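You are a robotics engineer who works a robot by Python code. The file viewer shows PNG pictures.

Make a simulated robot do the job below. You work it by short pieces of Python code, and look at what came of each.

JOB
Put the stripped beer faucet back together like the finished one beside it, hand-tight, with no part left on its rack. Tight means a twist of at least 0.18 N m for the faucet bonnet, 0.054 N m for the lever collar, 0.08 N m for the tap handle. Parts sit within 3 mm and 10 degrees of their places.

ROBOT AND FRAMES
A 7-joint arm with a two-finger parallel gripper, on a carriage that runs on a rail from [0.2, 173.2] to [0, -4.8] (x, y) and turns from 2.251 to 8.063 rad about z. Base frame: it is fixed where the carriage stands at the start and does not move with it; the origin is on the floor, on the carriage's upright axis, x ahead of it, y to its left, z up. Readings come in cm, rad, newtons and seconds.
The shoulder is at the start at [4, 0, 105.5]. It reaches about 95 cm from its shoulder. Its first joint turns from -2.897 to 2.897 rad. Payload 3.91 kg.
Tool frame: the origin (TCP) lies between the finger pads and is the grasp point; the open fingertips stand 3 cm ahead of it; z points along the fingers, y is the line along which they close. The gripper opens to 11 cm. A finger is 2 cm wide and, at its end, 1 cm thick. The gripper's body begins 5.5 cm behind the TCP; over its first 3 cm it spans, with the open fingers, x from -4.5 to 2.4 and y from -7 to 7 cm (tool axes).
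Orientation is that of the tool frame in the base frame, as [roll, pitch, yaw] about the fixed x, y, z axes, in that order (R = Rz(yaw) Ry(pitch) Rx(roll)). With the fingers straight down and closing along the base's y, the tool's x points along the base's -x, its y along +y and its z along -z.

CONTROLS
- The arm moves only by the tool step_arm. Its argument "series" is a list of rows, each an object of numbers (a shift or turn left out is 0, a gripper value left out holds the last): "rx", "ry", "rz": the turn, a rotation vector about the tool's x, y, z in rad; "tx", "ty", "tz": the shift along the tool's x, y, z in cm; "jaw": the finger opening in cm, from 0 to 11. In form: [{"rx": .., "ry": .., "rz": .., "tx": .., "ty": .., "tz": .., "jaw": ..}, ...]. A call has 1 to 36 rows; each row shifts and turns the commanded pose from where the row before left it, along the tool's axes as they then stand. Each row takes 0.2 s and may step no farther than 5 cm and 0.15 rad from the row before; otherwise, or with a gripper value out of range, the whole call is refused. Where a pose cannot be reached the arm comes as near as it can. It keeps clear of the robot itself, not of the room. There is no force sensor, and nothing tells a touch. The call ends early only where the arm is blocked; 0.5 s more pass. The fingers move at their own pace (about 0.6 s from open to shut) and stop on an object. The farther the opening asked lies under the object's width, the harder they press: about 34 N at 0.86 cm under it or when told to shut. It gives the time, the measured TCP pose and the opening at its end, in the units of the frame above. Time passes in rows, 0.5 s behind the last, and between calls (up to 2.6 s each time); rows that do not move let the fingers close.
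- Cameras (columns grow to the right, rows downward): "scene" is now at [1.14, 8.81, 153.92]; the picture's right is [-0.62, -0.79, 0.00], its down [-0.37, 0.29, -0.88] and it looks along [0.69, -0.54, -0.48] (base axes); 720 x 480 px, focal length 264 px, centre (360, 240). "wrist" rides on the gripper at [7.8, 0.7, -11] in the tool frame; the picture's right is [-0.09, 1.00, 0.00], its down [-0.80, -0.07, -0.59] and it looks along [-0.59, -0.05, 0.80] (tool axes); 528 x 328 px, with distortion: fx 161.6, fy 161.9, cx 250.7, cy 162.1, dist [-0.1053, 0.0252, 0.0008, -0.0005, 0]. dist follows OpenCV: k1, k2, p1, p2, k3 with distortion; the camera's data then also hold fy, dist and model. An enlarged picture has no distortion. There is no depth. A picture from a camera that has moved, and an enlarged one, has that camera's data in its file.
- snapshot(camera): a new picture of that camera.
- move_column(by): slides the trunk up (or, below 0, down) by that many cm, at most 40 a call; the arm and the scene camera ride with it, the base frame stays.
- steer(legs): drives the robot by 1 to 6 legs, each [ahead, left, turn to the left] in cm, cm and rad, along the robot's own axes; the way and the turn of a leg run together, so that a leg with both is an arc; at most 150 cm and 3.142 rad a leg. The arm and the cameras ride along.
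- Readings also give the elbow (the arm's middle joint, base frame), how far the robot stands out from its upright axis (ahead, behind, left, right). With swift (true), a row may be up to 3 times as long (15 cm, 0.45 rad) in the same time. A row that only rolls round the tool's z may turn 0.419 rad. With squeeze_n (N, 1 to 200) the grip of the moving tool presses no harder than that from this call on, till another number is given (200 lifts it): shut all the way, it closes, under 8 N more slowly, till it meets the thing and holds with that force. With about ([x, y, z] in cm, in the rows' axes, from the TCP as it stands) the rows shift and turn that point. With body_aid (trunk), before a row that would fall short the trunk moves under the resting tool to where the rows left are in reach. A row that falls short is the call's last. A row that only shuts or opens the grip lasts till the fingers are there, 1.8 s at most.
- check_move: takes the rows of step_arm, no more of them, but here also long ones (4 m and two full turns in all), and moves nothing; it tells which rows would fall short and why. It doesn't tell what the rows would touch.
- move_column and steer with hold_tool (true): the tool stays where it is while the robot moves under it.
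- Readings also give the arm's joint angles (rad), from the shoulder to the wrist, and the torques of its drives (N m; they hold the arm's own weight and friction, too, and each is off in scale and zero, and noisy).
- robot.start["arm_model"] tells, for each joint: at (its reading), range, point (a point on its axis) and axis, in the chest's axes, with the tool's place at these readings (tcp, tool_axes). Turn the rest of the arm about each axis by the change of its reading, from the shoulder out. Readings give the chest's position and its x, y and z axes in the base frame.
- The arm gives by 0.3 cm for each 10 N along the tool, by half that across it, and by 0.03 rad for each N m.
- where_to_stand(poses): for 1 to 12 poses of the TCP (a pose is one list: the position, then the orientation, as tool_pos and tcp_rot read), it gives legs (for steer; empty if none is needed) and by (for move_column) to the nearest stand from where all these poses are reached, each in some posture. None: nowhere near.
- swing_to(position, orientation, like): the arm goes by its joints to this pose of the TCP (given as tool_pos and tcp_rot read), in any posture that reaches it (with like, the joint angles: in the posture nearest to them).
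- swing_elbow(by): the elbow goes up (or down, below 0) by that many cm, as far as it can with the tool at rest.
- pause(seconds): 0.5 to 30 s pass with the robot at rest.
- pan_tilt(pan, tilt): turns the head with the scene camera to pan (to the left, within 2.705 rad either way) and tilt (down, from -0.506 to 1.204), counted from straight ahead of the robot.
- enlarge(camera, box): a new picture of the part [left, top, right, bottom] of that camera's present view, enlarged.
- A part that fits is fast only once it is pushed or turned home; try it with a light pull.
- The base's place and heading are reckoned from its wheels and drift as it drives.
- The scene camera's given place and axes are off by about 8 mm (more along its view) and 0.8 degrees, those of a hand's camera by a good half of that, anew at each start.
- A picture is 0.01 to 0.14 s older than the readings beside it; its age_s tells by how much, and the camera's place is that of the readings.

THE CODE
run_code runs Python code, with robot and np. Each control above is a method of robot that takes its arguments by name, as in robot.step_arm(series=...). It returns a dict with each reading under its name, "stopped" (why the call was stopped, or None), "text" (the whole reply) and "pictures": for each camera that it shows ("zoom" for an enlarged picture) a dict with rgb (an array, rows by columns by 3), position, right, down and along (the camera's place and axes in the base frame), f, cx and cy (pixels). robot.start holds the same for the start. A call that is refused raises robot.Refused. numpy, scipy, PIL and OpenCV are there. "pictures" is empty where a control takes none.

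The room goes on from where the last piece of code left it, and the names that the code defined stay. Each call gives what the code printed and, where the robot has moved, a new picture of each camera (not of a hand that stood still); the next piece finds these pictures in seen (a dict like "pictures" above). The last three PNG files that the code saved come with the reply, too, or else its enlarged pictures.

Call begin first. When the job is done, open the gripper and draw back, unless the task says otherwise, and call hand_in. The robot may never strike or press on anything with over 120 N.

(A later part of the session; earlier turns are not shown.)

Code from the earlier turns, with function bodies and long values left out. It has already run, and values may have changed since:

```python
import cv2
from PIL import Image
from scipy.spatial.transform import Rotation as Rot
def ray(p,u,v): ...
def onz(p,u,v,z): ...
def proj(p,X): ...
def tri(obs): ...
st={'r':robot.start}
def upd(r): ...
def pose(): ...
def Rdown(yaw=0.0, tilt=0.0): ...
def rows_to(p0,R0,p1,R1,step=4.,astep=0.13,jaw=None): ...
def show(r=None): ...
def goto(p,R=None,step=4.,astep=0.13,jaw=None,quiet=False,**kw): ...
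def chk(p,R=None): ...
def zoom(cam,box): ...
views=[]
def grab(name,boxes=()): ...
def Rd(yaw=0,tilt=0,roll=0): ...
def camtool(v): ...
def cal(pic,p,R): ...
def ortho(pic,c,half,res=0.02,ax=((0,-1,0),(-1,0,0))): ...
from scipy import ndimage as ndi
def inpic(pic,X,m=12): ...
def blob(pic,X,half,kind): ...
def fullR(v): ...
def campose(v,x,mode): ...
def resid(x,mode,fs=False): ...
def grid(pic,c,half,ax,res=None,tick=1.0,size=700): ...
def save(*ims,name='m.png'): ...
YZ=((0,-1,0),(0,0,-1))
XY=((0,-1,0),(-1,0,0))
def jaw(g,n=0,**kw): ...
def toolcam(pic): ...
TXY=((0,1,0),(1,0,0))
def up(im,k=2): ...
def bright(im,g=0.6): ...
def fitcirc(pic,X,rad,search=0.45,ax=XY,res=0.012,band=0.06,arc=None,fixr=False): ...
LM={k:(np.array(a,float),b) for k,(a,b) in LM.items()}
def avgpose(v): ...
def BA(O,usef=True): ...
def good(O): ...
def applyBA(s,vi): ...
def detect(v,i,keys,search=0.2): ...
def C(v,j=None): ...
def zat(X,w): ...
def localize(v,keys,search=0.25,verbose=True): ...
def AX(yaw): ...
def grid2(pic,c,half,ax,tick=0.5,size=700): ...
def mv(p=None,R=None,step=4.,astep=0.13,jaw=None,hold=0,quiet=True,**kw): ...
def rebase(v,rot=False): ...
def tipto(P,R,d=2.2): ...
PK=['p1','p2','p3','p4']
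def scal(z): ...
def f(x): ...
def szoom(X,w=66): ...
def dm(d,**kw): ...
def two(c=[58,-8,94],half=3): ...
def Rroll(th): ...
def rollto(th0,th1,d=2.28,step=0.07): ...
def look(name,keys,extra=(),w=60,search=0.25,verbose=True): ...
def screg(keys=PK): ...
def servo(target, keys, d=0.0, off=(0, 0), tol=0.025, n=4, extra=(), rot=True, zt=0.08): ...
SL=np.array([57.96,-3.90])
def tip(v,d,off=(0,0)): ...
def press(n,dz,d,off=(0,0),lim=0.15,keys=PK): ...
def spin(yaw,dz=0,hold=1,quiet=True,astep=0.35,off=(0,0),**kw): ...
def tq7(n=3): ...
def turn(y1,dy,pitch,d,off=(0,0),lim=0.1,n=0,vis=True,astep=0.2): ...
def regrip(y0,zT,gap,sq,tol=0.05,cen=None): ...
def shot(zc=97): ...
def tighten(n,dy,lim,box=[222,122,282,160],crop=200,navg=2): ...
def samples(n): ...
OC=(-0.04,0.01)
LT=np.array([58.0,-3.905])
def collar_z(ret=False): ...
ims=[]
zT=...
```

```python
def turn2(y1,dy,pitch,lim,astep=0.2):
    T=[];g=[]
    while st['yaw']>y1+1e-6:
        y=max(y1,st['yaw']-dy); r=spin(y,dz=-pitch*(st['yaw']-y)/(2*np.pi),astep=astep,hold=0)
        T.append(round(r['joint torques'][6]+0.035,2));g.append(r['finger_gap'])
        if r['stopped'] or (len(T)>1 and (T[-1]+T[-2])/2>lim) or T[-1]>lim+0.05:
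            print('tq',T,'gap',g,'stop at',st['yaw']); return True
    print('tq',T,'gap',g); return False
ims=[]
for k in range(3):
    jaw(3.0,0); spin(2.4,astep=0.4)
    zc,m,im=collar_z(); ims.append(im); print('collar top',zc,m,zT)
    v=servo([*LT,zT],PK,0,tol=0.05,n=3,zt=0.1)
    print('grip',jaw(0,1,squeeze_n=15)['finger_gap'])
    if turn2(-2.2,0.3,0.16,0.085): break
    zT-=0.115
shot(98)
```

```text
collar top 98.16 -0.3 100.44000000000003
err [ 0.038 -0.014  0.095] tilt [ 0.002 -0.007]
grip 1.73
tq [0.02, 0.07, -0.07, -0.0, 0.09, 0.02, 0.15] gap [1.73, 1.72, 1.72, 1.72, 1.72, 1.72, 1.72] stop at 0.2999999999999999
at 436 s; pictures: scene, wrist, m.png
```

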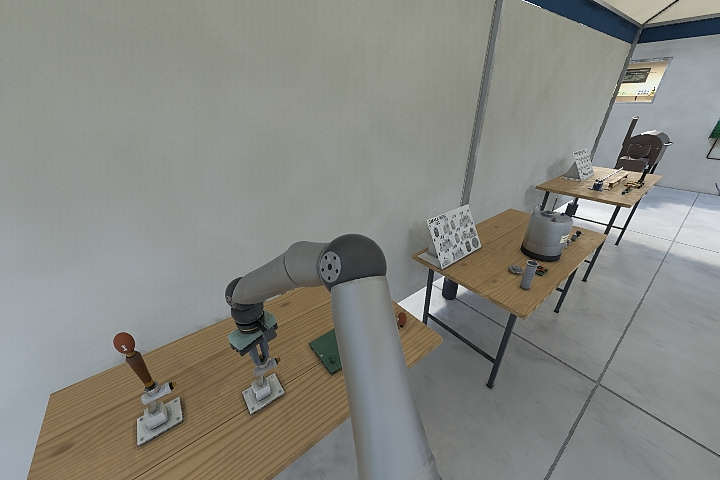

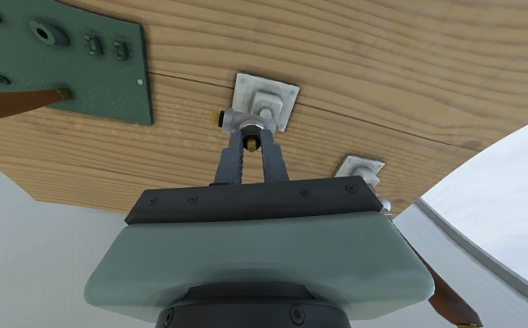

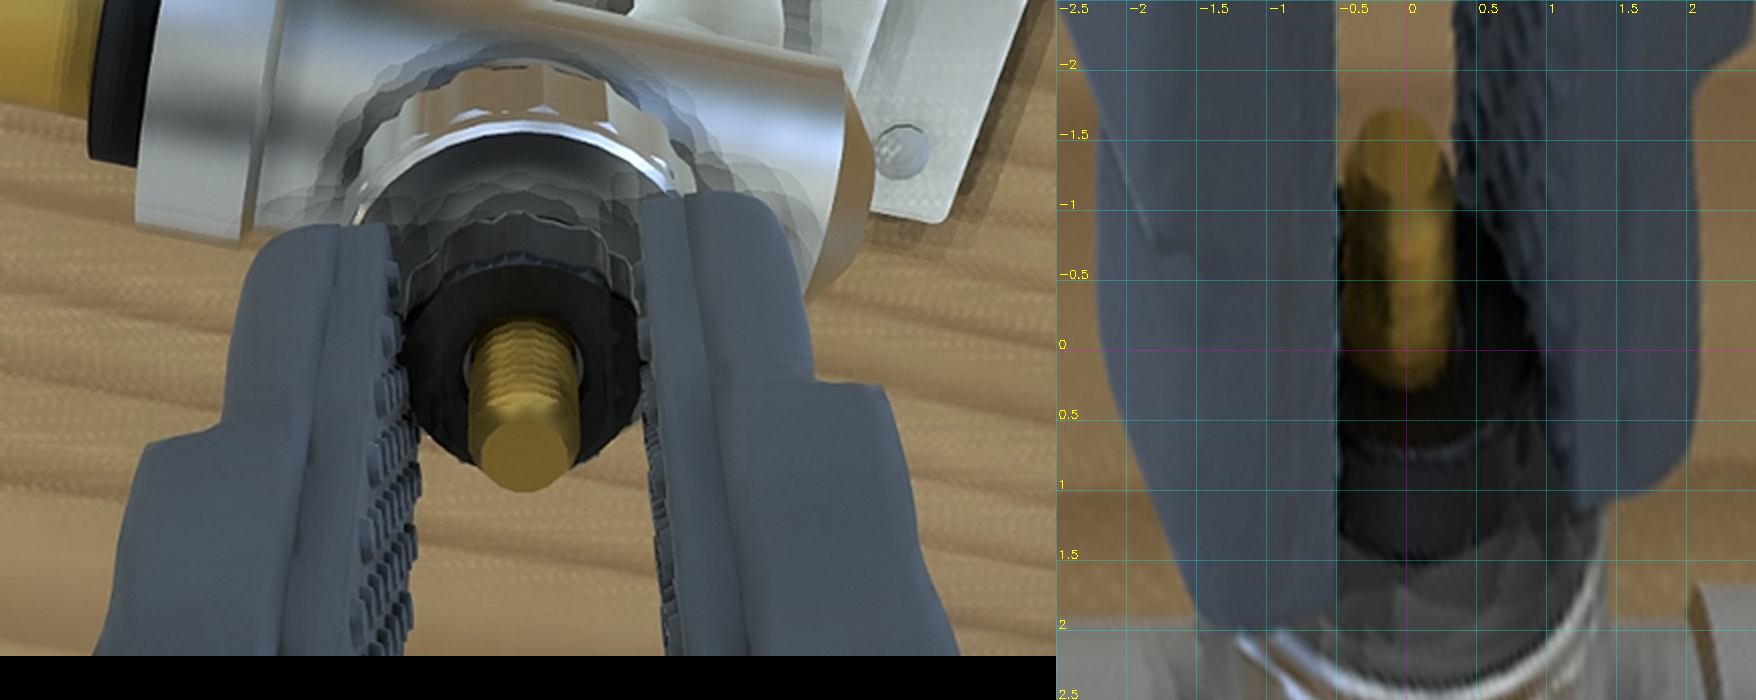

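```python
def tighten(n,dy,lim,box=[232,127,272,152],crop=200,navg=1,pitch=0.16):
    ims=[zoom('wrist',box)['rgb']];out=[]
    for i in range(n):
        r=spin(st['yaw']-dy,dz=-pitch*dy/6.283,astep=0.07,hold=0); t=[round(r['joint torques'][6]+0.035,2)]+samples(navg)
        print('yaw %.2f'%st['yaw'],t,r['finger_gap'],np.array(r['joint torques'])[:6])
        ims.append(zoom('wrist',box)['rgb']);out.append(np.mean(t))
        if np.mean(out[-2:])>lim and len(out)>1 or r['stopped']: break
    ims=ims[-12:]
    ims=[bright(i[:crop],0.5) for i in ims]+[ims[0][:crop]*0]*(12-len(ims))
    Image.fromarray(np.vstack([np.hstack(ims[i:i+3]) for i in (0,3,6,9)])).save('m.png')
tighten(11,0.2,0.1,navg=2)
```

```text
yaw 0.10 [0.17, 0.23, 0.18] 1.77 [ -1.58 -15.32   5.11  -2.37   0.7    0.18]
yaw -0.10 [0.15, 0.1, 0.08] 1.83 [ -1.3  -16.19   3.66  -2.56   0.43   0.12]
at 439 s; pictures: scene, wrist, m.png
```

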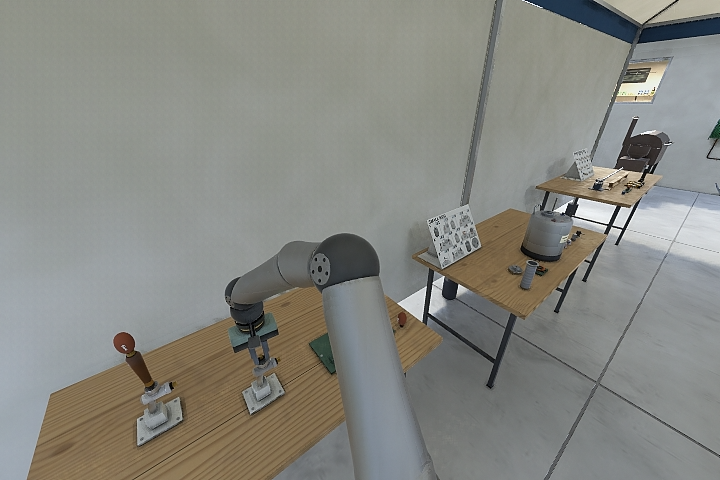

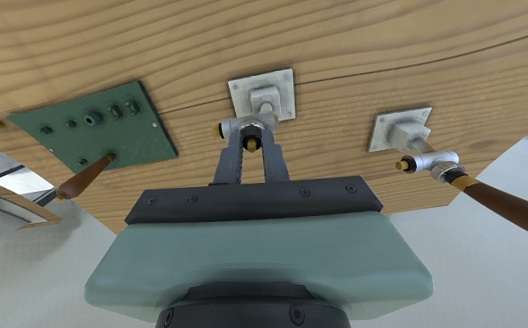

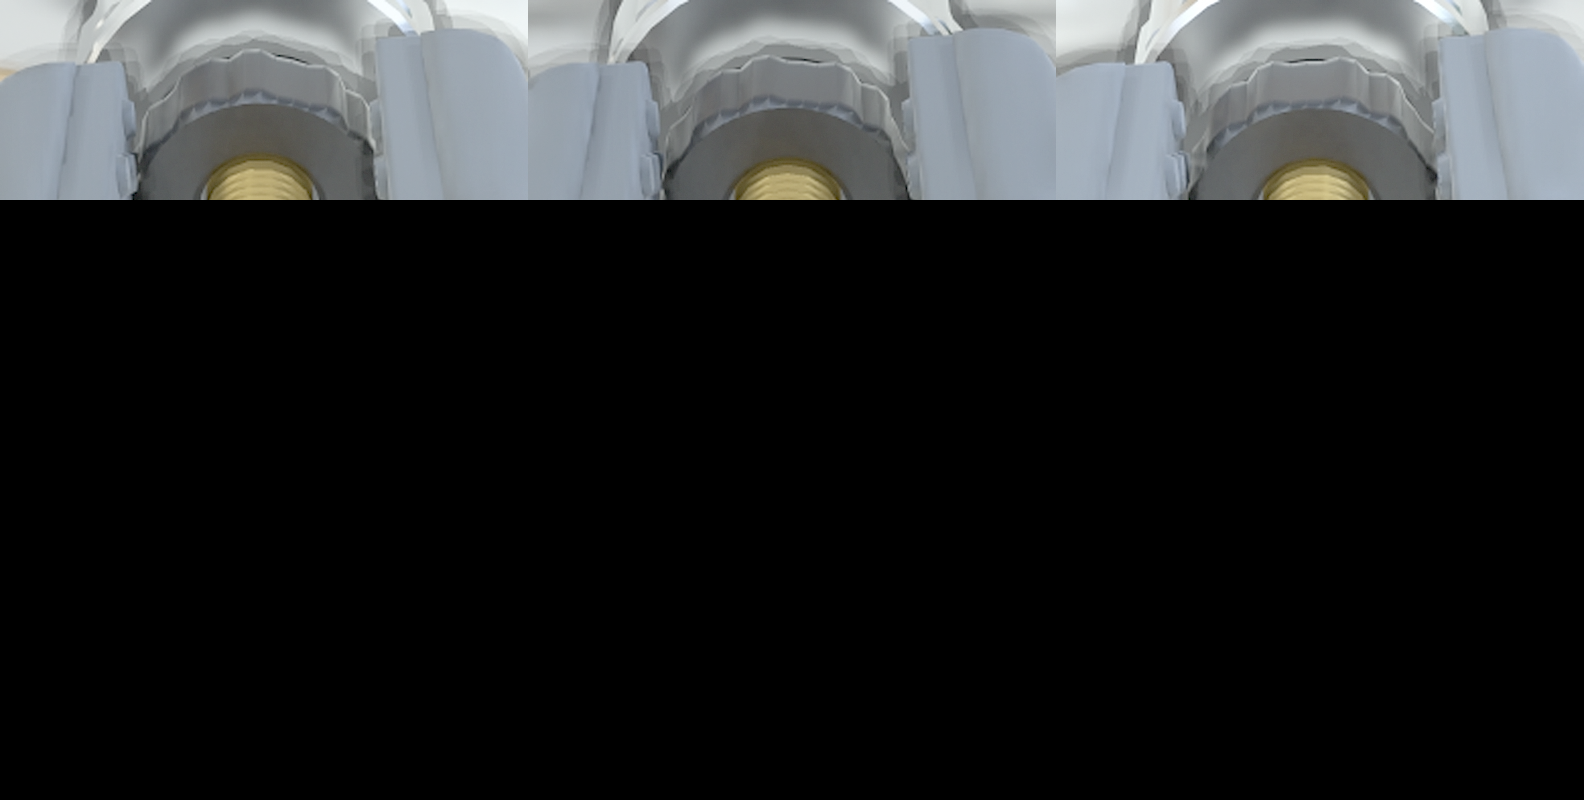

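```python
jaw(3.2,1)
dm([0,0,6],step=1.5)
spin(0,astep=0.3)
v=look('z',PK,w=50);rebase(v,True)
print(chk([52,-4.5,103],Rd(0,0.85)))
mv([52,-4.5,103],Rd(0,0.85),step=2,hold=1,quiet=False)
vm=look('side1',PK,[zat([58,-4.5,96.3],110)],w=40)
mv([60,19.5,103],Rd(0,0.85),step=2.5,hold=1,quiet=False)
vf=grab('side2',[zat([68.5,20.5,96.3],100),zat([68.5,23,86],130)])
V={v['name']:v for v in views}
print(tri([(C(V['i'],1),52,227),(C(V['k'],0),97,115)]))
save(grid(C(V['m'],2),[68.5,23,84.96],6,XY),grid(C(vf,1),[68.5,23,84.96],6,XY),name='m2.png')
save(grid(C(vm,0),[58,-4.4,96.3],4.2,YZ,tick=0.5),grid(C(vf,0),[68.5,20.6,96.3],4.2,YZ,tick=0.5))
```

```text
z vis [ 57.998  -3.829 106.344] vis-cmd [-0.05   0.009 -0.138] [-0.004  0.002 -0.015] vis-read [-0.017  0.019 -0.048]
every row is in reach
cmd [ 52.   -4.5 103. ] meas-cmd [-0.06 -0.06  0.11] [ 0.002 -0.005  0.012] gap 3.2 q7 0.195 tq [-0.73 -9.37 -1.11 -2.37  0.24 -0.42 -0.08]
side1 vis [ 51.999  -4.668 103.005] vis-cmd [-0.001 -0.168  0.005] [ 0.002 -0.005  0.01 ] vis-read [ 0.041 -0.048 -0.063]
cmd [ 60.   19.5 103. ] meas-cmd [0.04 0.07 0.03] [ 0.    -0.003  0.011] gap 3.2 q7 -0.141 tq [ -0.3  -14.42  -5.08  -2.77  -0.08  -0.56   0.  ]
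(array([68.105, 16.307, 94.002]), [0.001, 0.001])
at 447 s; pictures: scene, wrist, m2.png, m.png
```

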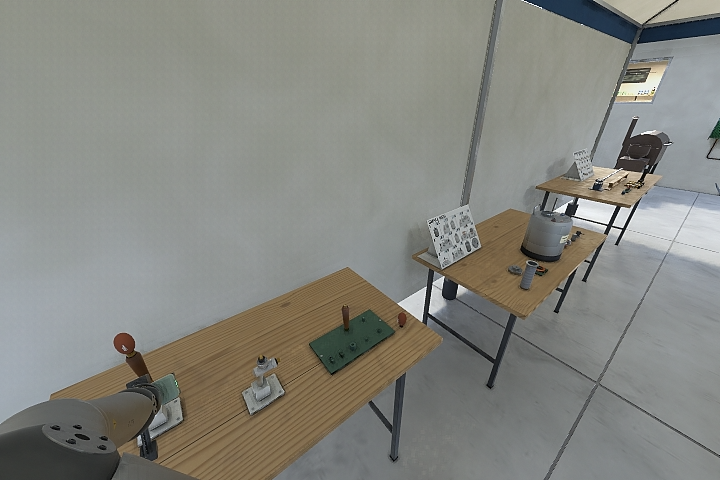

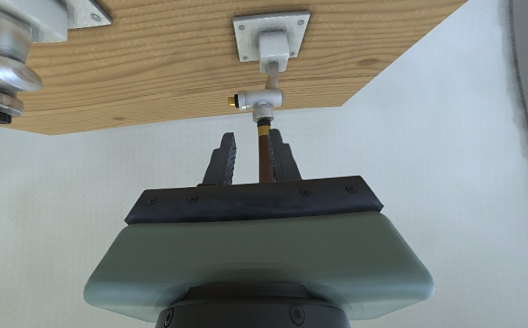

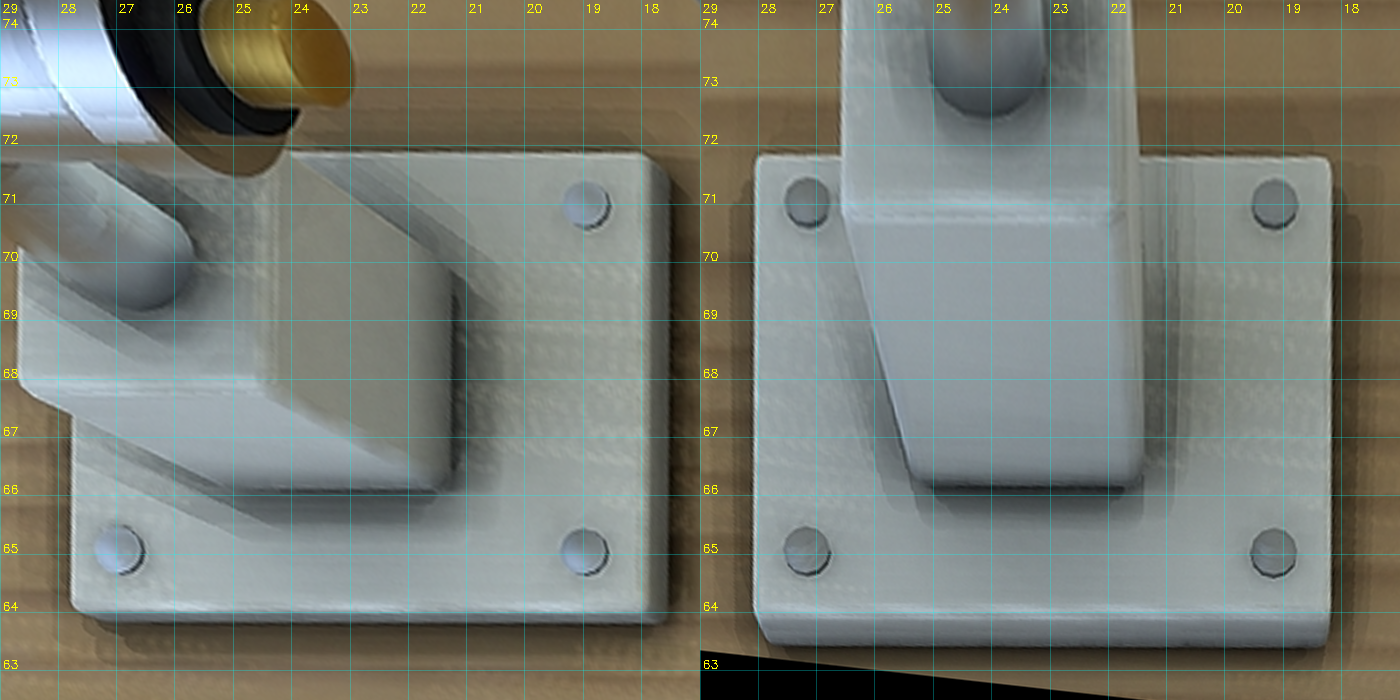

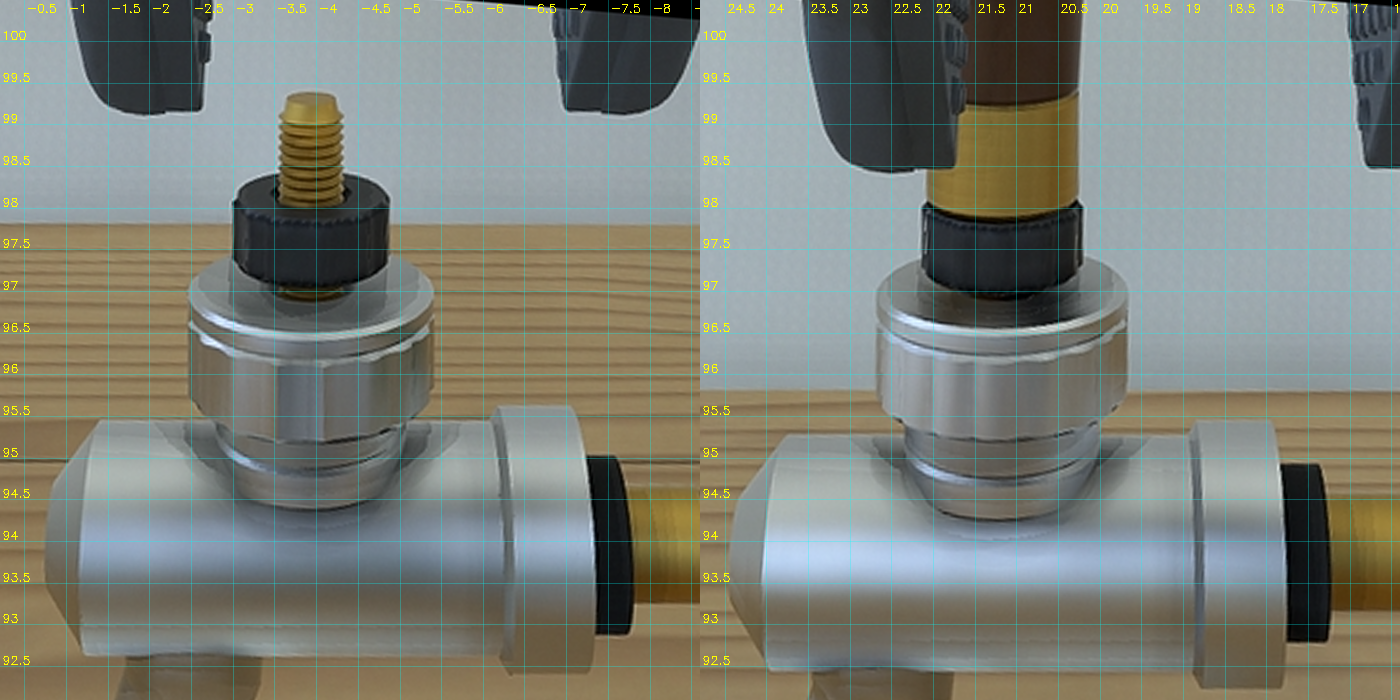

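```python
mv([55,19,105],step=2)
mv([52,-4.5,106],step=3)
mv([50,-35,100],Rd(0,0.7),step=3,hold=1,quiet=False)
vh=look('h1',['s1','s2'],[zat([61.9,-34.9,91.5],170),zat([61.9,-34.9,86],60),zat([61.9,-34.9,96.5],60)],w=50)
save(grid(C(vh,0),[61.9,-34.9,91.5],7,YZ),bright(grid(C(vh,1),[61.9,-34.9,86],2,YZ,tick=0.5,size=500)),grid(C(vh,2),[61.9,-34.9,96.5],2,YZ,tick=0.5,size=500));print(C(vh,0)['position'])
```

```text
cmd [ 50. -35. 100.] meas-cmd [ 0.17 -0.13 -0.1 ] [ 0.005 -0.007  0.011] gap 3.2 q7 1.047 tq [ -0.73 -14.04  -2.05  -2.74   0.61  -0.08  -0.05]
h1 vis [ 50.258 -35.07   99.928] vis-cmd [ 0.258 -0.07  -0.072] [ 0.004 -0.007  0.014] vis-read [ 0.04   0.057 -0.045]
[ 37.081 -34.579 103.537]
at 453 s; pictures: scene, wrist, m.png
```

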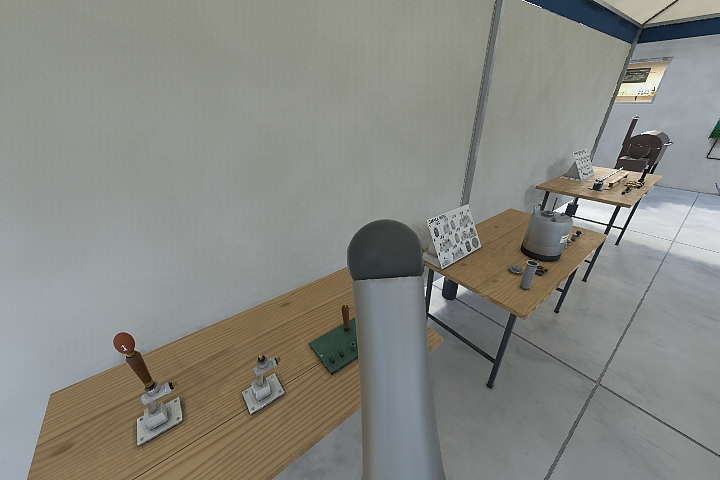

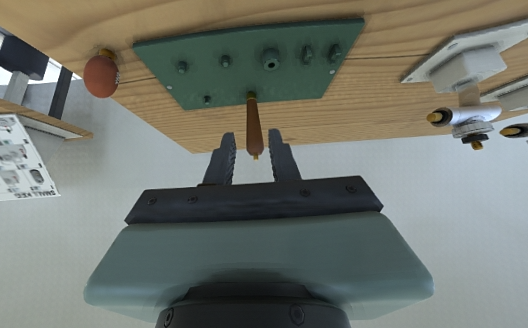

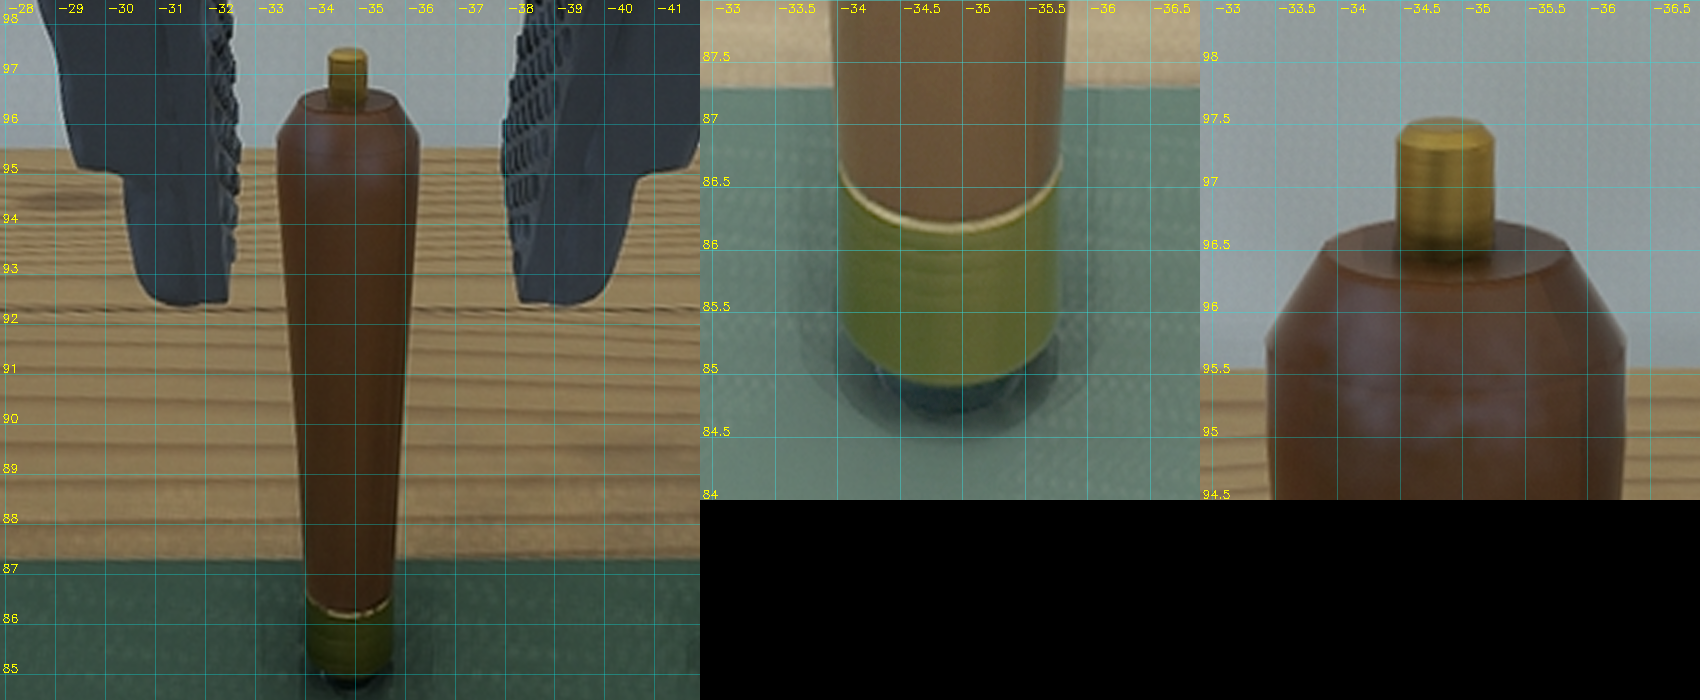

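```python
rebase(vh,True)
mv([52,-35,106],Rd(0,0.3),step=2,jaw=4.5)
mv([61.9,-34.88,103],Rd(0),step=2,hold=3,quiet=False)
v=look('h2',['s1','s2'],[zat([61.9,-34.9,97.4],50),zat([61.9,-34.9,86],50)],w=50)
res,im=fitcirc(C(v,0),[61.9,-34.88,97.47],0.33,search=0.3);print(res)
res,im=fitcirc(C(v,0),[61.9,-34.88,96.48],1.0,search=0.3);print(res)
save(grid2(C(v,0),[61.9,-34.88,97.47],2,XY),bright(grid2(C(v,1),[61.9,-34.88,85.55],2,XY)))
```

```text
cmd [ 61.9  -34.88 103.  ] meas-cmd [-0.07  0.02 -0.04] [-0.003  0.003 -0.007] gap 4.54 q7 2.33 tq [ -1.03 -20.25  -6.15  -2.79   0.07   0.12  -0.11]
h2 vis [ 61.815 -34.927 102.926] vis-cmd [-0.085 -0.047 -0.074] [-0.002  0.003 -0.007] vis-read [-0.042 -0.04  -0.047]
(array([ 61.975, -34.91 ,  97.47 ]), np.float64(0.3259384449742521), 0.6666666666666666)
(array([ 61.943, -34.906,  96.48 ]), np.float64(0.9992263603066271), 0.8888888888888888)
at 456 s; pictures: scene, wrist, m.png
```

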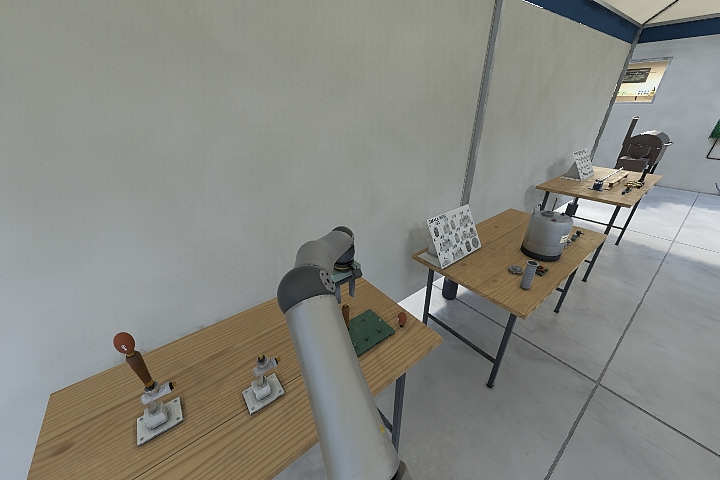

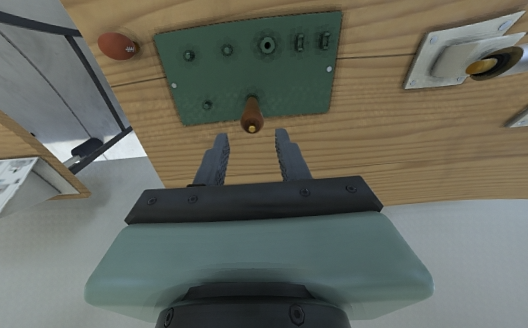

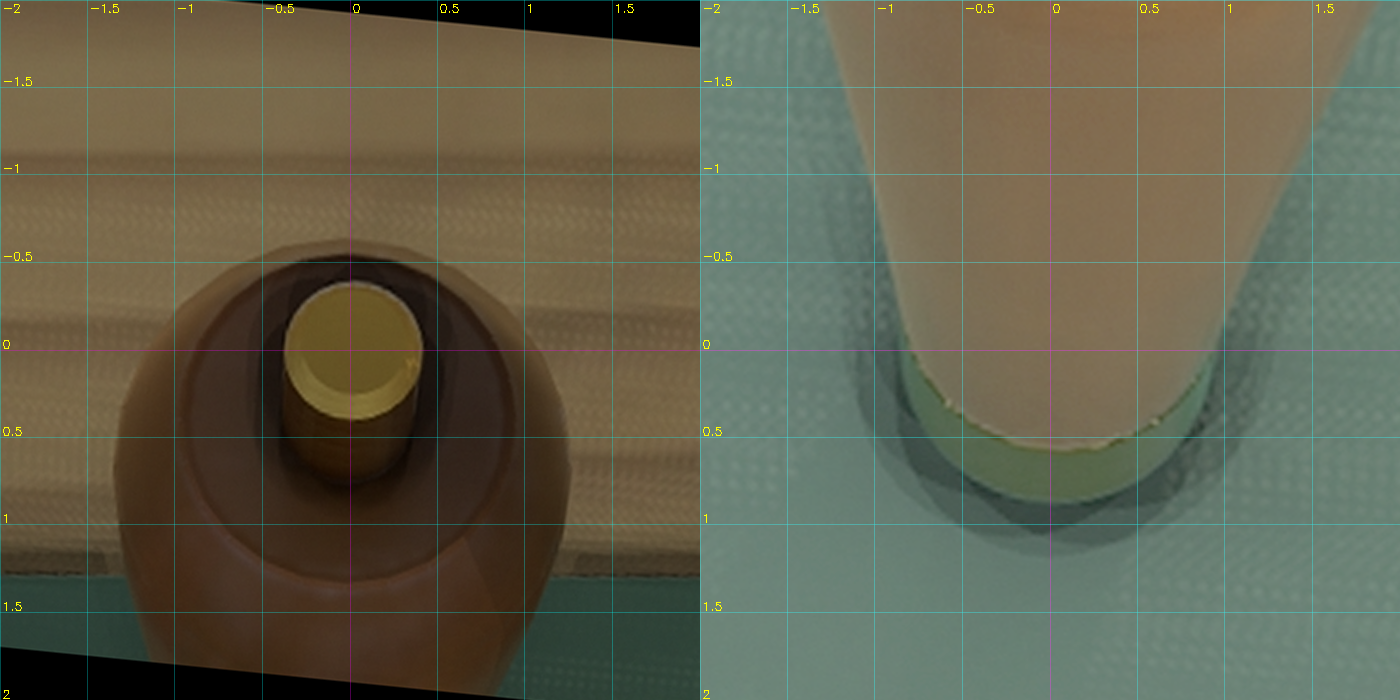

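```python
print(st['r']['joint angles'])
mv([61.9,-34.9,112],step=3)
mv([52,-35,122],step=3)
r=upd(robot.swing_to(position=[52,-35,122],orientation=[np.pi,0,np.pi],like=[0.75,0.4,0.35,1.3,-0.19,1.45,-0.35]));show(r)
st['cmd']=pose()
mv([61.95,-34.9,103],Rd(0),step=3,hold=2,quiet=False);show()
v=look('h2',['s1','s2'],w=50)
```

```text
[0.105, 0.956, -0.763, 1.136, -2.513, -1.272, 2.33]
Traceback (most recent call last):
  File "code91", line 5, in <module>
    r=upd(robot.swing_to(position=[52,-35,122],orientation=[np.pi,0,np.pi],like=[0.75,0.4,0.35,1.3,-0.19,1.45,-0.35]));show(r)
          ~~~~~~~~~~~~~~^^^^^^^^^^^^^^^^^^^^^^^^^^^^^^^^^^^^^^^^^^^^^^^^^^^^^^^^^^^^^^^^^^^^^^^^^^^^^^^^^^^^^^^^^^^^^
Refused: it found no way there; nothing moved
at 459 s; pictures: scene, wrist
```

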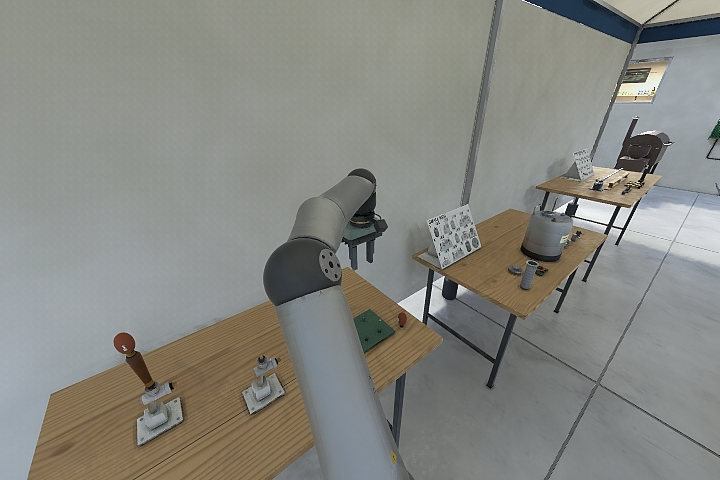

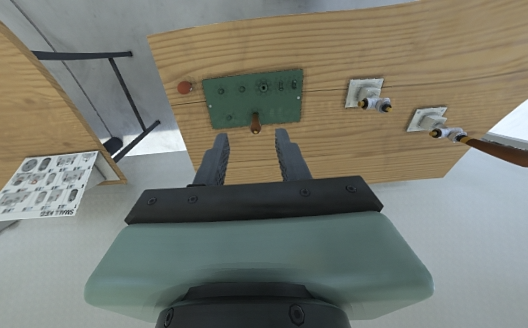

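```python
AM=robot.start['arm_model']
def FK(q):
    T=np.eye(4)
    for a,p,ax,qq in zip(AM['at'],AM['point'],AM['axis'],q):
        R=Rot.from_rotvec(np.array(ax)/np.linalg.norm(ax)*(qq-a)).as_matrix();M=np.eye(4);M[:3,:3]=R;M[:3,3]=np.array(p)-R@np.array(p);T=T@M
    return T[:3,:3]@np.array(AM['tcp'])+T[:3,3]+np.array(st['r']['chest position']),T[:3,:3]@np.array(AM['tool_axes']).T
q=np.array(st['r']['joint angles']);print(q,FK(q),pose())
q1=q.copy();q1[5]=-0.2
q2=q1.copy();q2[4]=-0.2;q2[6]=0.0;q2[5]=0.2
q3=np.array([0.7,0.42,0.35,1.3,-0.19,1.4,-0.35])
for a in (q1,q2,q3): print(a,FK(a)[0],FK(a)[1][:,2])
```

```text
[-0.019  0.654 -1.028  1.232 -2.595 -1.538  2.225] (array([ 52.043, -34.862, 122.046]), array([[-1.   ,  0.005, -0.001],
       [ 0.005,  1.   , -0.001],
       [ 0.001, -0.001, -1.   ]])) (array([ 51.94, -34.91, 122.08]), array([[-1.   ,  0.006, -0.002],
       [ 0.006,  1.   , -0.001],
       [ 0.002, -0.001, -1.   ]]))
[-0.019  0.654 -1.028  1.232 -2.595 -0.2    2.225] [ 64.121 -50.734 137.819] [ 0.588 -0.775 -0.231]
[-0.019  0.654 -1.028  1.232 -0.2    0.2    0.   ] [ 61.945 -52.431 138.918] [ 0.482 -0.858 -0.177]
[ 0.7   0.42  0.35  1.3  -0.19  1.4  -0.35] [ 53.339 -30.106 123.546] [ 0.026 -0.061 -0.998]
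at 459 s; pictures: none, as the robot has not moved
```

```python
for a in (q1,q2,q3):
    p,R=FK(a)
    R=Rot.from_matrix(R)
    r=upd(robot.swing_to(position=[float(x) for x in p],orientation=[float(x) for x in R.as_euler('xyz')],like=[float(x) for x in a]));show(r)
st['cmd']=pose()
```

```text
pos [ 64.12 -50.77 137.71] rot [-1.864  0.634 -2.667] gap 4.54 q [-0.047  0.682 -1.1    1.234 -2.412 -0.223  2.089] stop None
pos [ 62.02 -52.55 138.85] rot [-1.826  0.792 -2.815] gap 4.54 q [-0.017  0.651 -1.023  1.232 -0.218  0.201  0.014] stop None
pos [ 53.6  -30.16 123.33] rot [-3.074  0.025  3.137] gap 4.54 q [ 0.677  0.419  0.325  1.302 -0.185  1.395 -0.349] stop None
at 467 s; pictures: scene, wrist
```

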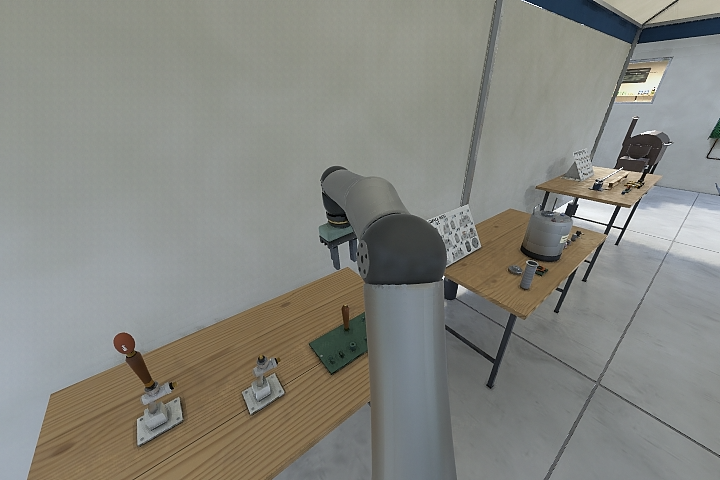

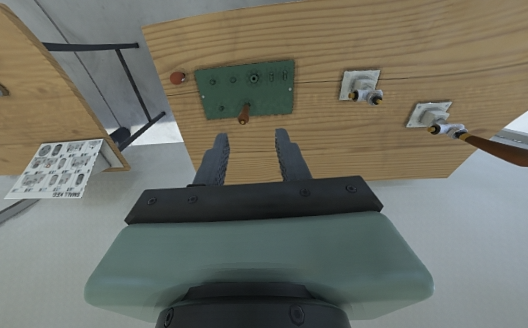

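```python
H0=np.array([61.95,-34.9])
LM['stud']=(np.array([61.96,-34.905,97.47]),0.325)
HK=['s1','s2']
mv([*H0,103],Rd(0),step=3,hold=2,quiet=False)
v=look('h2',HK+['stud'],w=50);rebase(v,True)
mv([*H0,97],Rd(0),step=1.2,hold=2)
v=servo([*H0,96],HK,0,tol=0.06,n=2)
dm([0,0,-1.2],step=0.5,hold=1)
v=servo([*H0,94.8],HK,0,tol=0.04,n=4,extra=[[212,115,292,190]])
save(grid2(toolcam(v['z'][0]),[0,0,-1.68],2.5,TXY),bright(grid2(toolcam(v['z'][0]),[0,0,9.25],2,TXY)))
```

```text
cmd [ 61.95 -34.9  103.  ] meas-cmd [-0.05  0.19 -0.01] [ 0.007 -0.004  0.   ] gap 4.54 q7 -0.365 tq [ -0.73 -20.2    1.32  -3.69   0.08   0.08  -0.05]
h2 vis [ 61.799 -34.706 102.955] vis-cmd [-0.151  0.194 -0.045] [ 0.008 -0.003  0.   ] vis-read [-0.083 -0.011  0.032]
err [ 0.099  0.06  -1.171] tilt [-0.001 -0.002]
err [-0.002  0.107  0.042] tilt [-0.001 -0.002]
err [-0.005 -0.007  0.001] tilt [-0.001 -0.003]
at 473 s; pictures: scene, wrist, m.png
```

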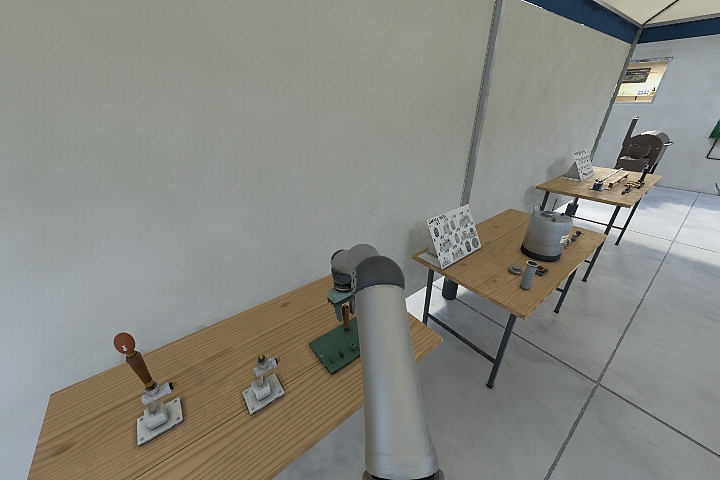

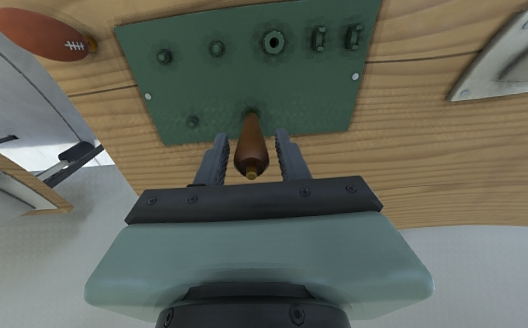

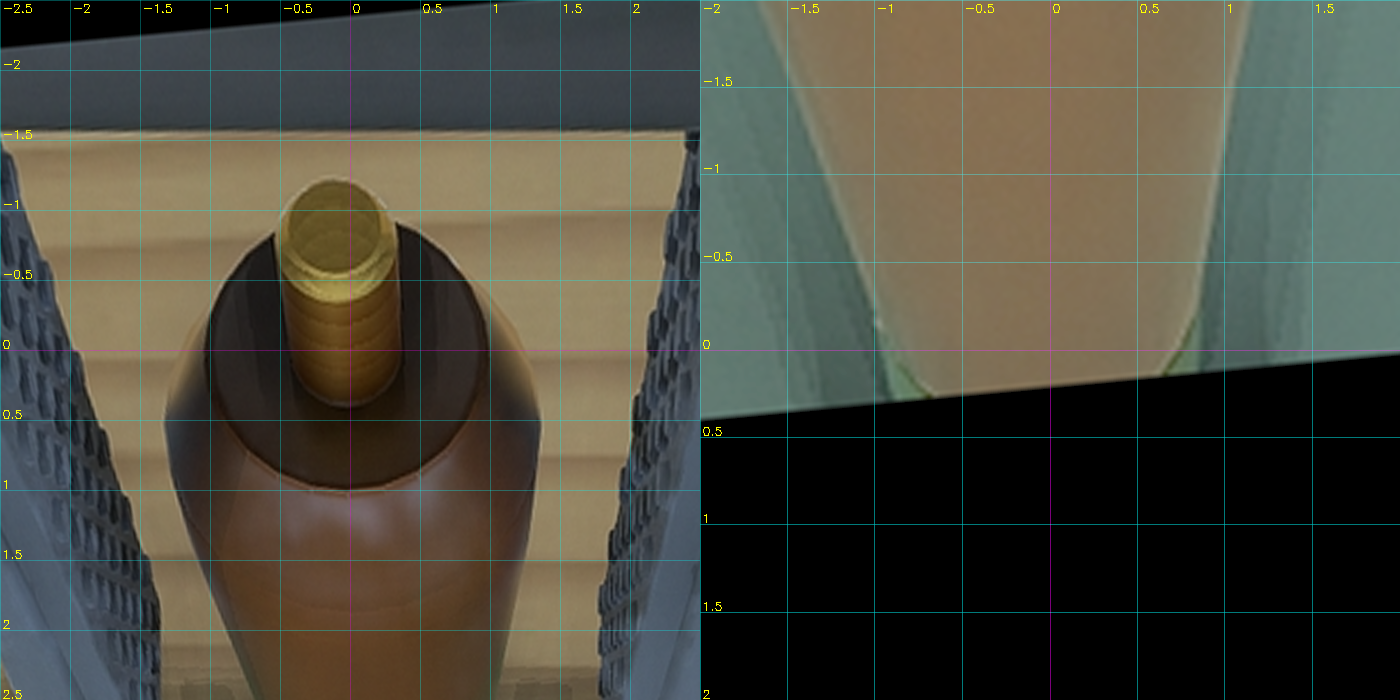

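```python
jaw(3.4,1)
r=jaw(0,3,squeeze_n=7);print(r['finger_gap'])
r=jaw(0,2,squeeze_n=30);print(r['finger_gap'])
z0=zoom('wrist',[228,100,276,130])
for d in (0.3,0.4,0.6,1.0):
    dm([0,0,d],step=0.2,quiet=False)
dm([0,0,3],step=1,hold=1)
z1=zoom('wrist',[228,100,276,130]);z2=zoom('wrist',[222,145,282,183])
save(bright(grid2(toolcam(z0),[0,0,9.25],1.5,TXY,size=560,tick=0.25)),bright(grid2(toolcam(z1),[0,0,9.25],1.5,TXY,size=560,tick=0.25)),grid2(toolcam(z2),[0,0,-1.68],1.5,TXY,size=560,tick=0.25))
```

```text
2.81
2.78
cmd [ 62.049 -34.84   94.929] meas-cmd [-0.049  0.08  -0.039] [0.002 0.003 0.004] gap 2.78 q7 -0.353 tq [ -0.61 -20.8    1.64  -3.97   0.16   0.16  -0.01]
cmd [ 62.049 -34.84   95.329] meas-cmd [-0.069  0.03   0.001] [0.001 0.003 0.004] gap 2.78 q7 -0.353 tq [ -0.63 -20.85   1.36  -3.51   0.15   0.17  -0.06]
cmd [ 62.049 -34.84   95.929] meas-cmd [ 0.171 -0.     0.011] [0.001 0.003 0.004] gap 2.78 q7 -0.354 tq [ -0.72 -21.26   1.43  -3.83   0.1    0.17  -0.06]
cmd [ 62.049 -34.84   96.929] meas-cmd [0.211 0.02  0.161] [0.002 0.003 0.004] gap 2.78 q7 -0.358 tq [ -0.53 -20.95   1.34  -3.93   0.14   0.18  -0.07]
at 481 s; pictures: scene, wrist, m.png
```

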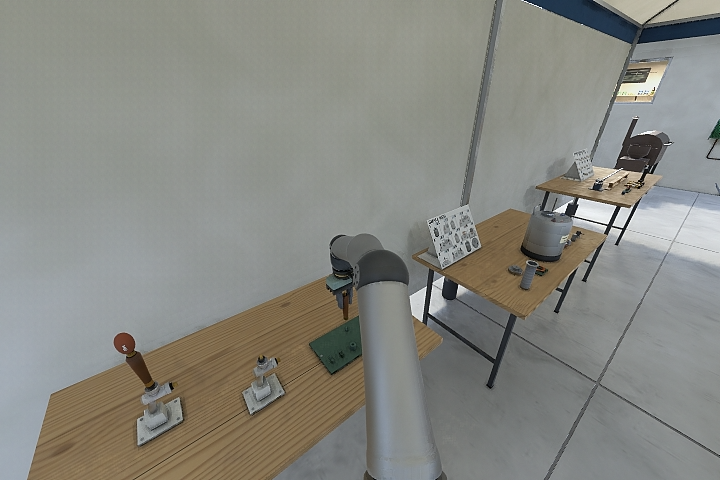

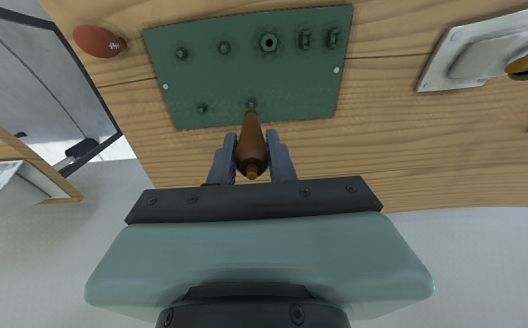

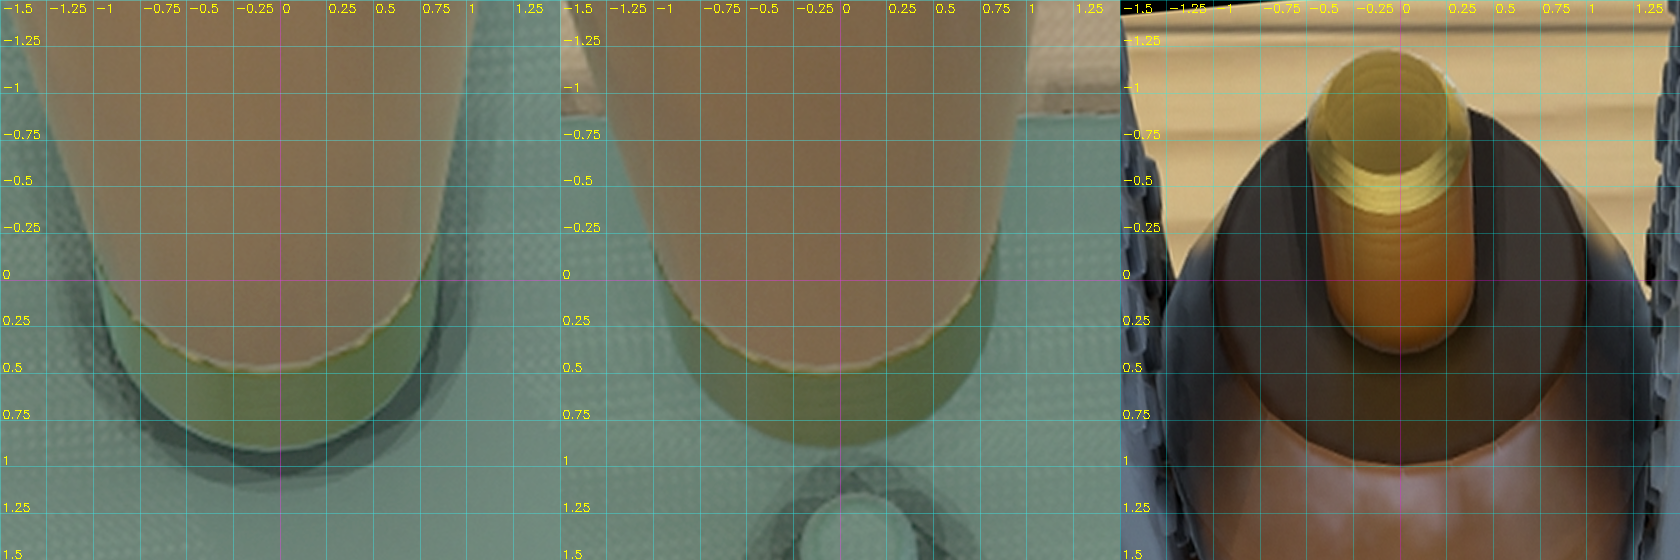

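```python
mv([61.9,-34.9,112],step=3)
mv([58.0,-3.9,111.5],Rd(0),step=3,hold=1);st['yaw']=0.
v=look('s',PK,w=50);rebase(v,True);mv([58.0,-3.9,111],Rd(0),hold=1)
spin(2.4)
OH=(0.02,-0.05)
v=servo([*LT,99.7],PK,9.25,OH,tol=0.035,n=5,extra=[[228,98,276,128]])
zz=szoom([58,-3.92,99],50)
save(bright(grid2(C(v,0),[*LT,99.3],1.5,AX(2.4),tick=0.25)),grid2(zz,[*SL,99],2.5,YZ))
```

```text
s vis [ 58.195  -3.923 111.713] vis-cmd [ 0.195 -0.023  0.213] [0.001 0.003 0.003] vis-read [ 0.004 -0.078 -0.027]
err [ 0.085 -0.018 -1.908] tilt [ 0.006 -0.   ]
err [0.044 0.026 0.059] tilt [-0.003 -0.001]
err [-0.039  0.014  0.001] tilt [-0.003 -0.001]
err [-0.027  0.013 -0.   ] tilt [-0.003 -0.001]
at 490 s; pictures: scene, wrist, m.png
```

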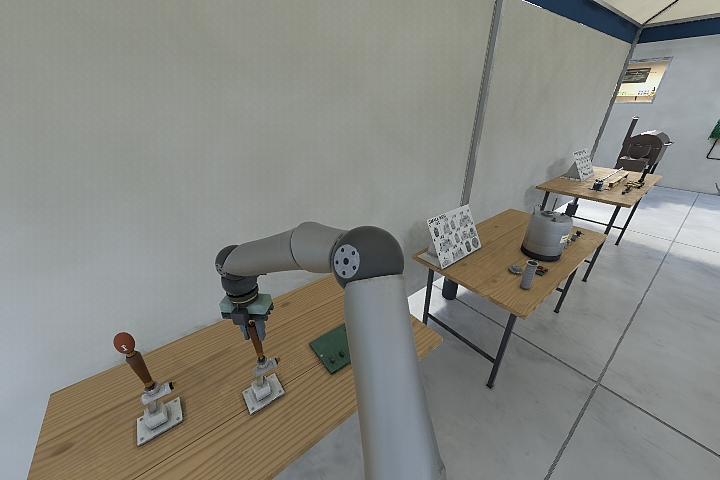

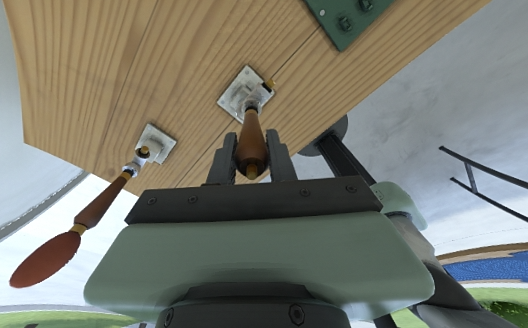

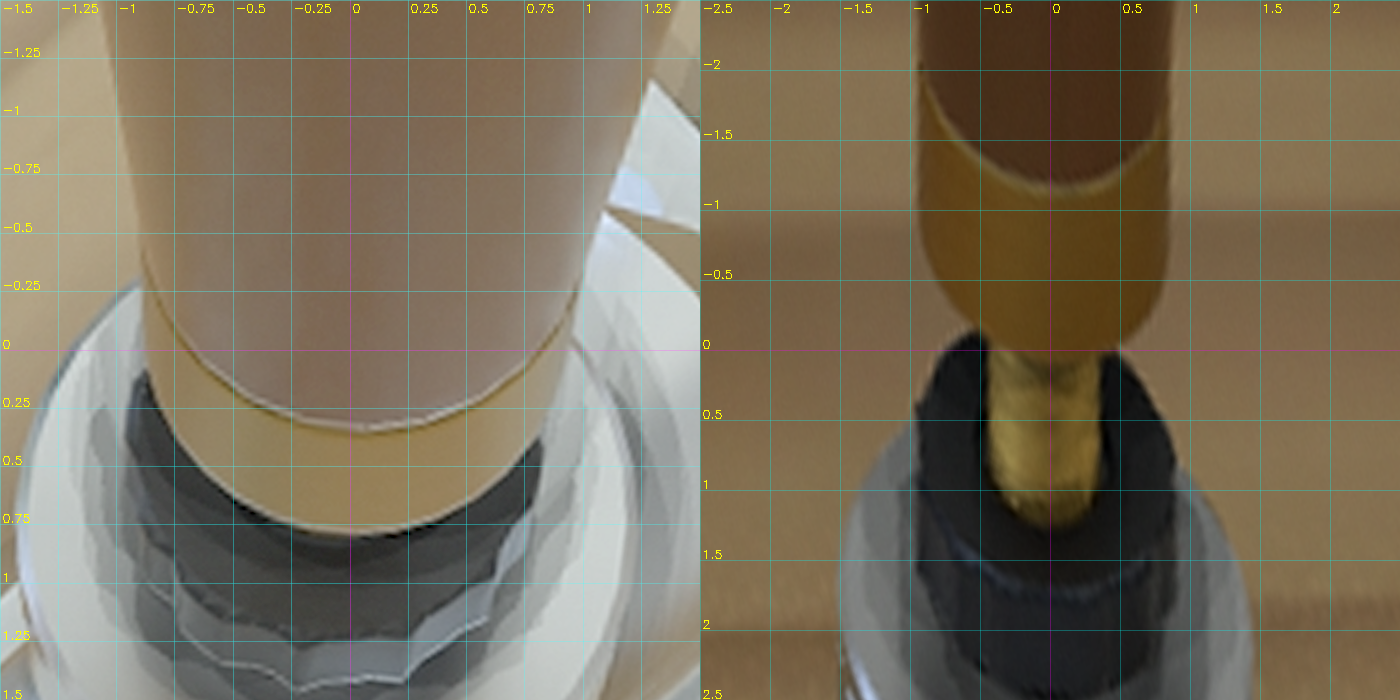

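```python
v=press(12,0.17,9.25,OH,lim=0.25)
def shot2(zc=99):
    z=zoom('wrist',[222,95,282,133]);zz=szoom([58,-3.92,zc],50)
    save(up(z['rgb']),grid2(zz,[*SL,zc],2.5,YZ))
shot2()
```

```text
start [58.027 -3.919 99.7  ] [ -0.93 -14.29   4.54  -3.35   0.02   0.1   -0.08]
tip [58.041 -3.911 99.541] lag 0.01 [ -0.51 -14.64   5.02  -3.54   0.03   0.06  -0.05]
tip [58.035 -3.909 99.369] lag 0.01 [ -0.98 -14.29   4.43  -3.09  -0.01   0.05   0.02]
tip [58.034 -3.902 99.248] lag 0.06 [ -0.84 -14.3    4.31  -3.27  -0.04   0.03   0.03]
tip [58.024 -3.906 98.998] lag -0.02 [ -0.36 -15.03   4.94  -3.46   0.15   0.11  -0.08]
tip [57.969 -3.879 98.937] lag 0.09 [ -0.06 -14.62   4.42  -3.77  -0.19  -0.06  -0.07]
tip [57.961 -3.858 98.934] lag 0.25 [ -0.54 -13.88   3.54  -2.89  -0.12  -0.01  -0.01]
at 494 s; pictures: scene, wrist, m.png
```

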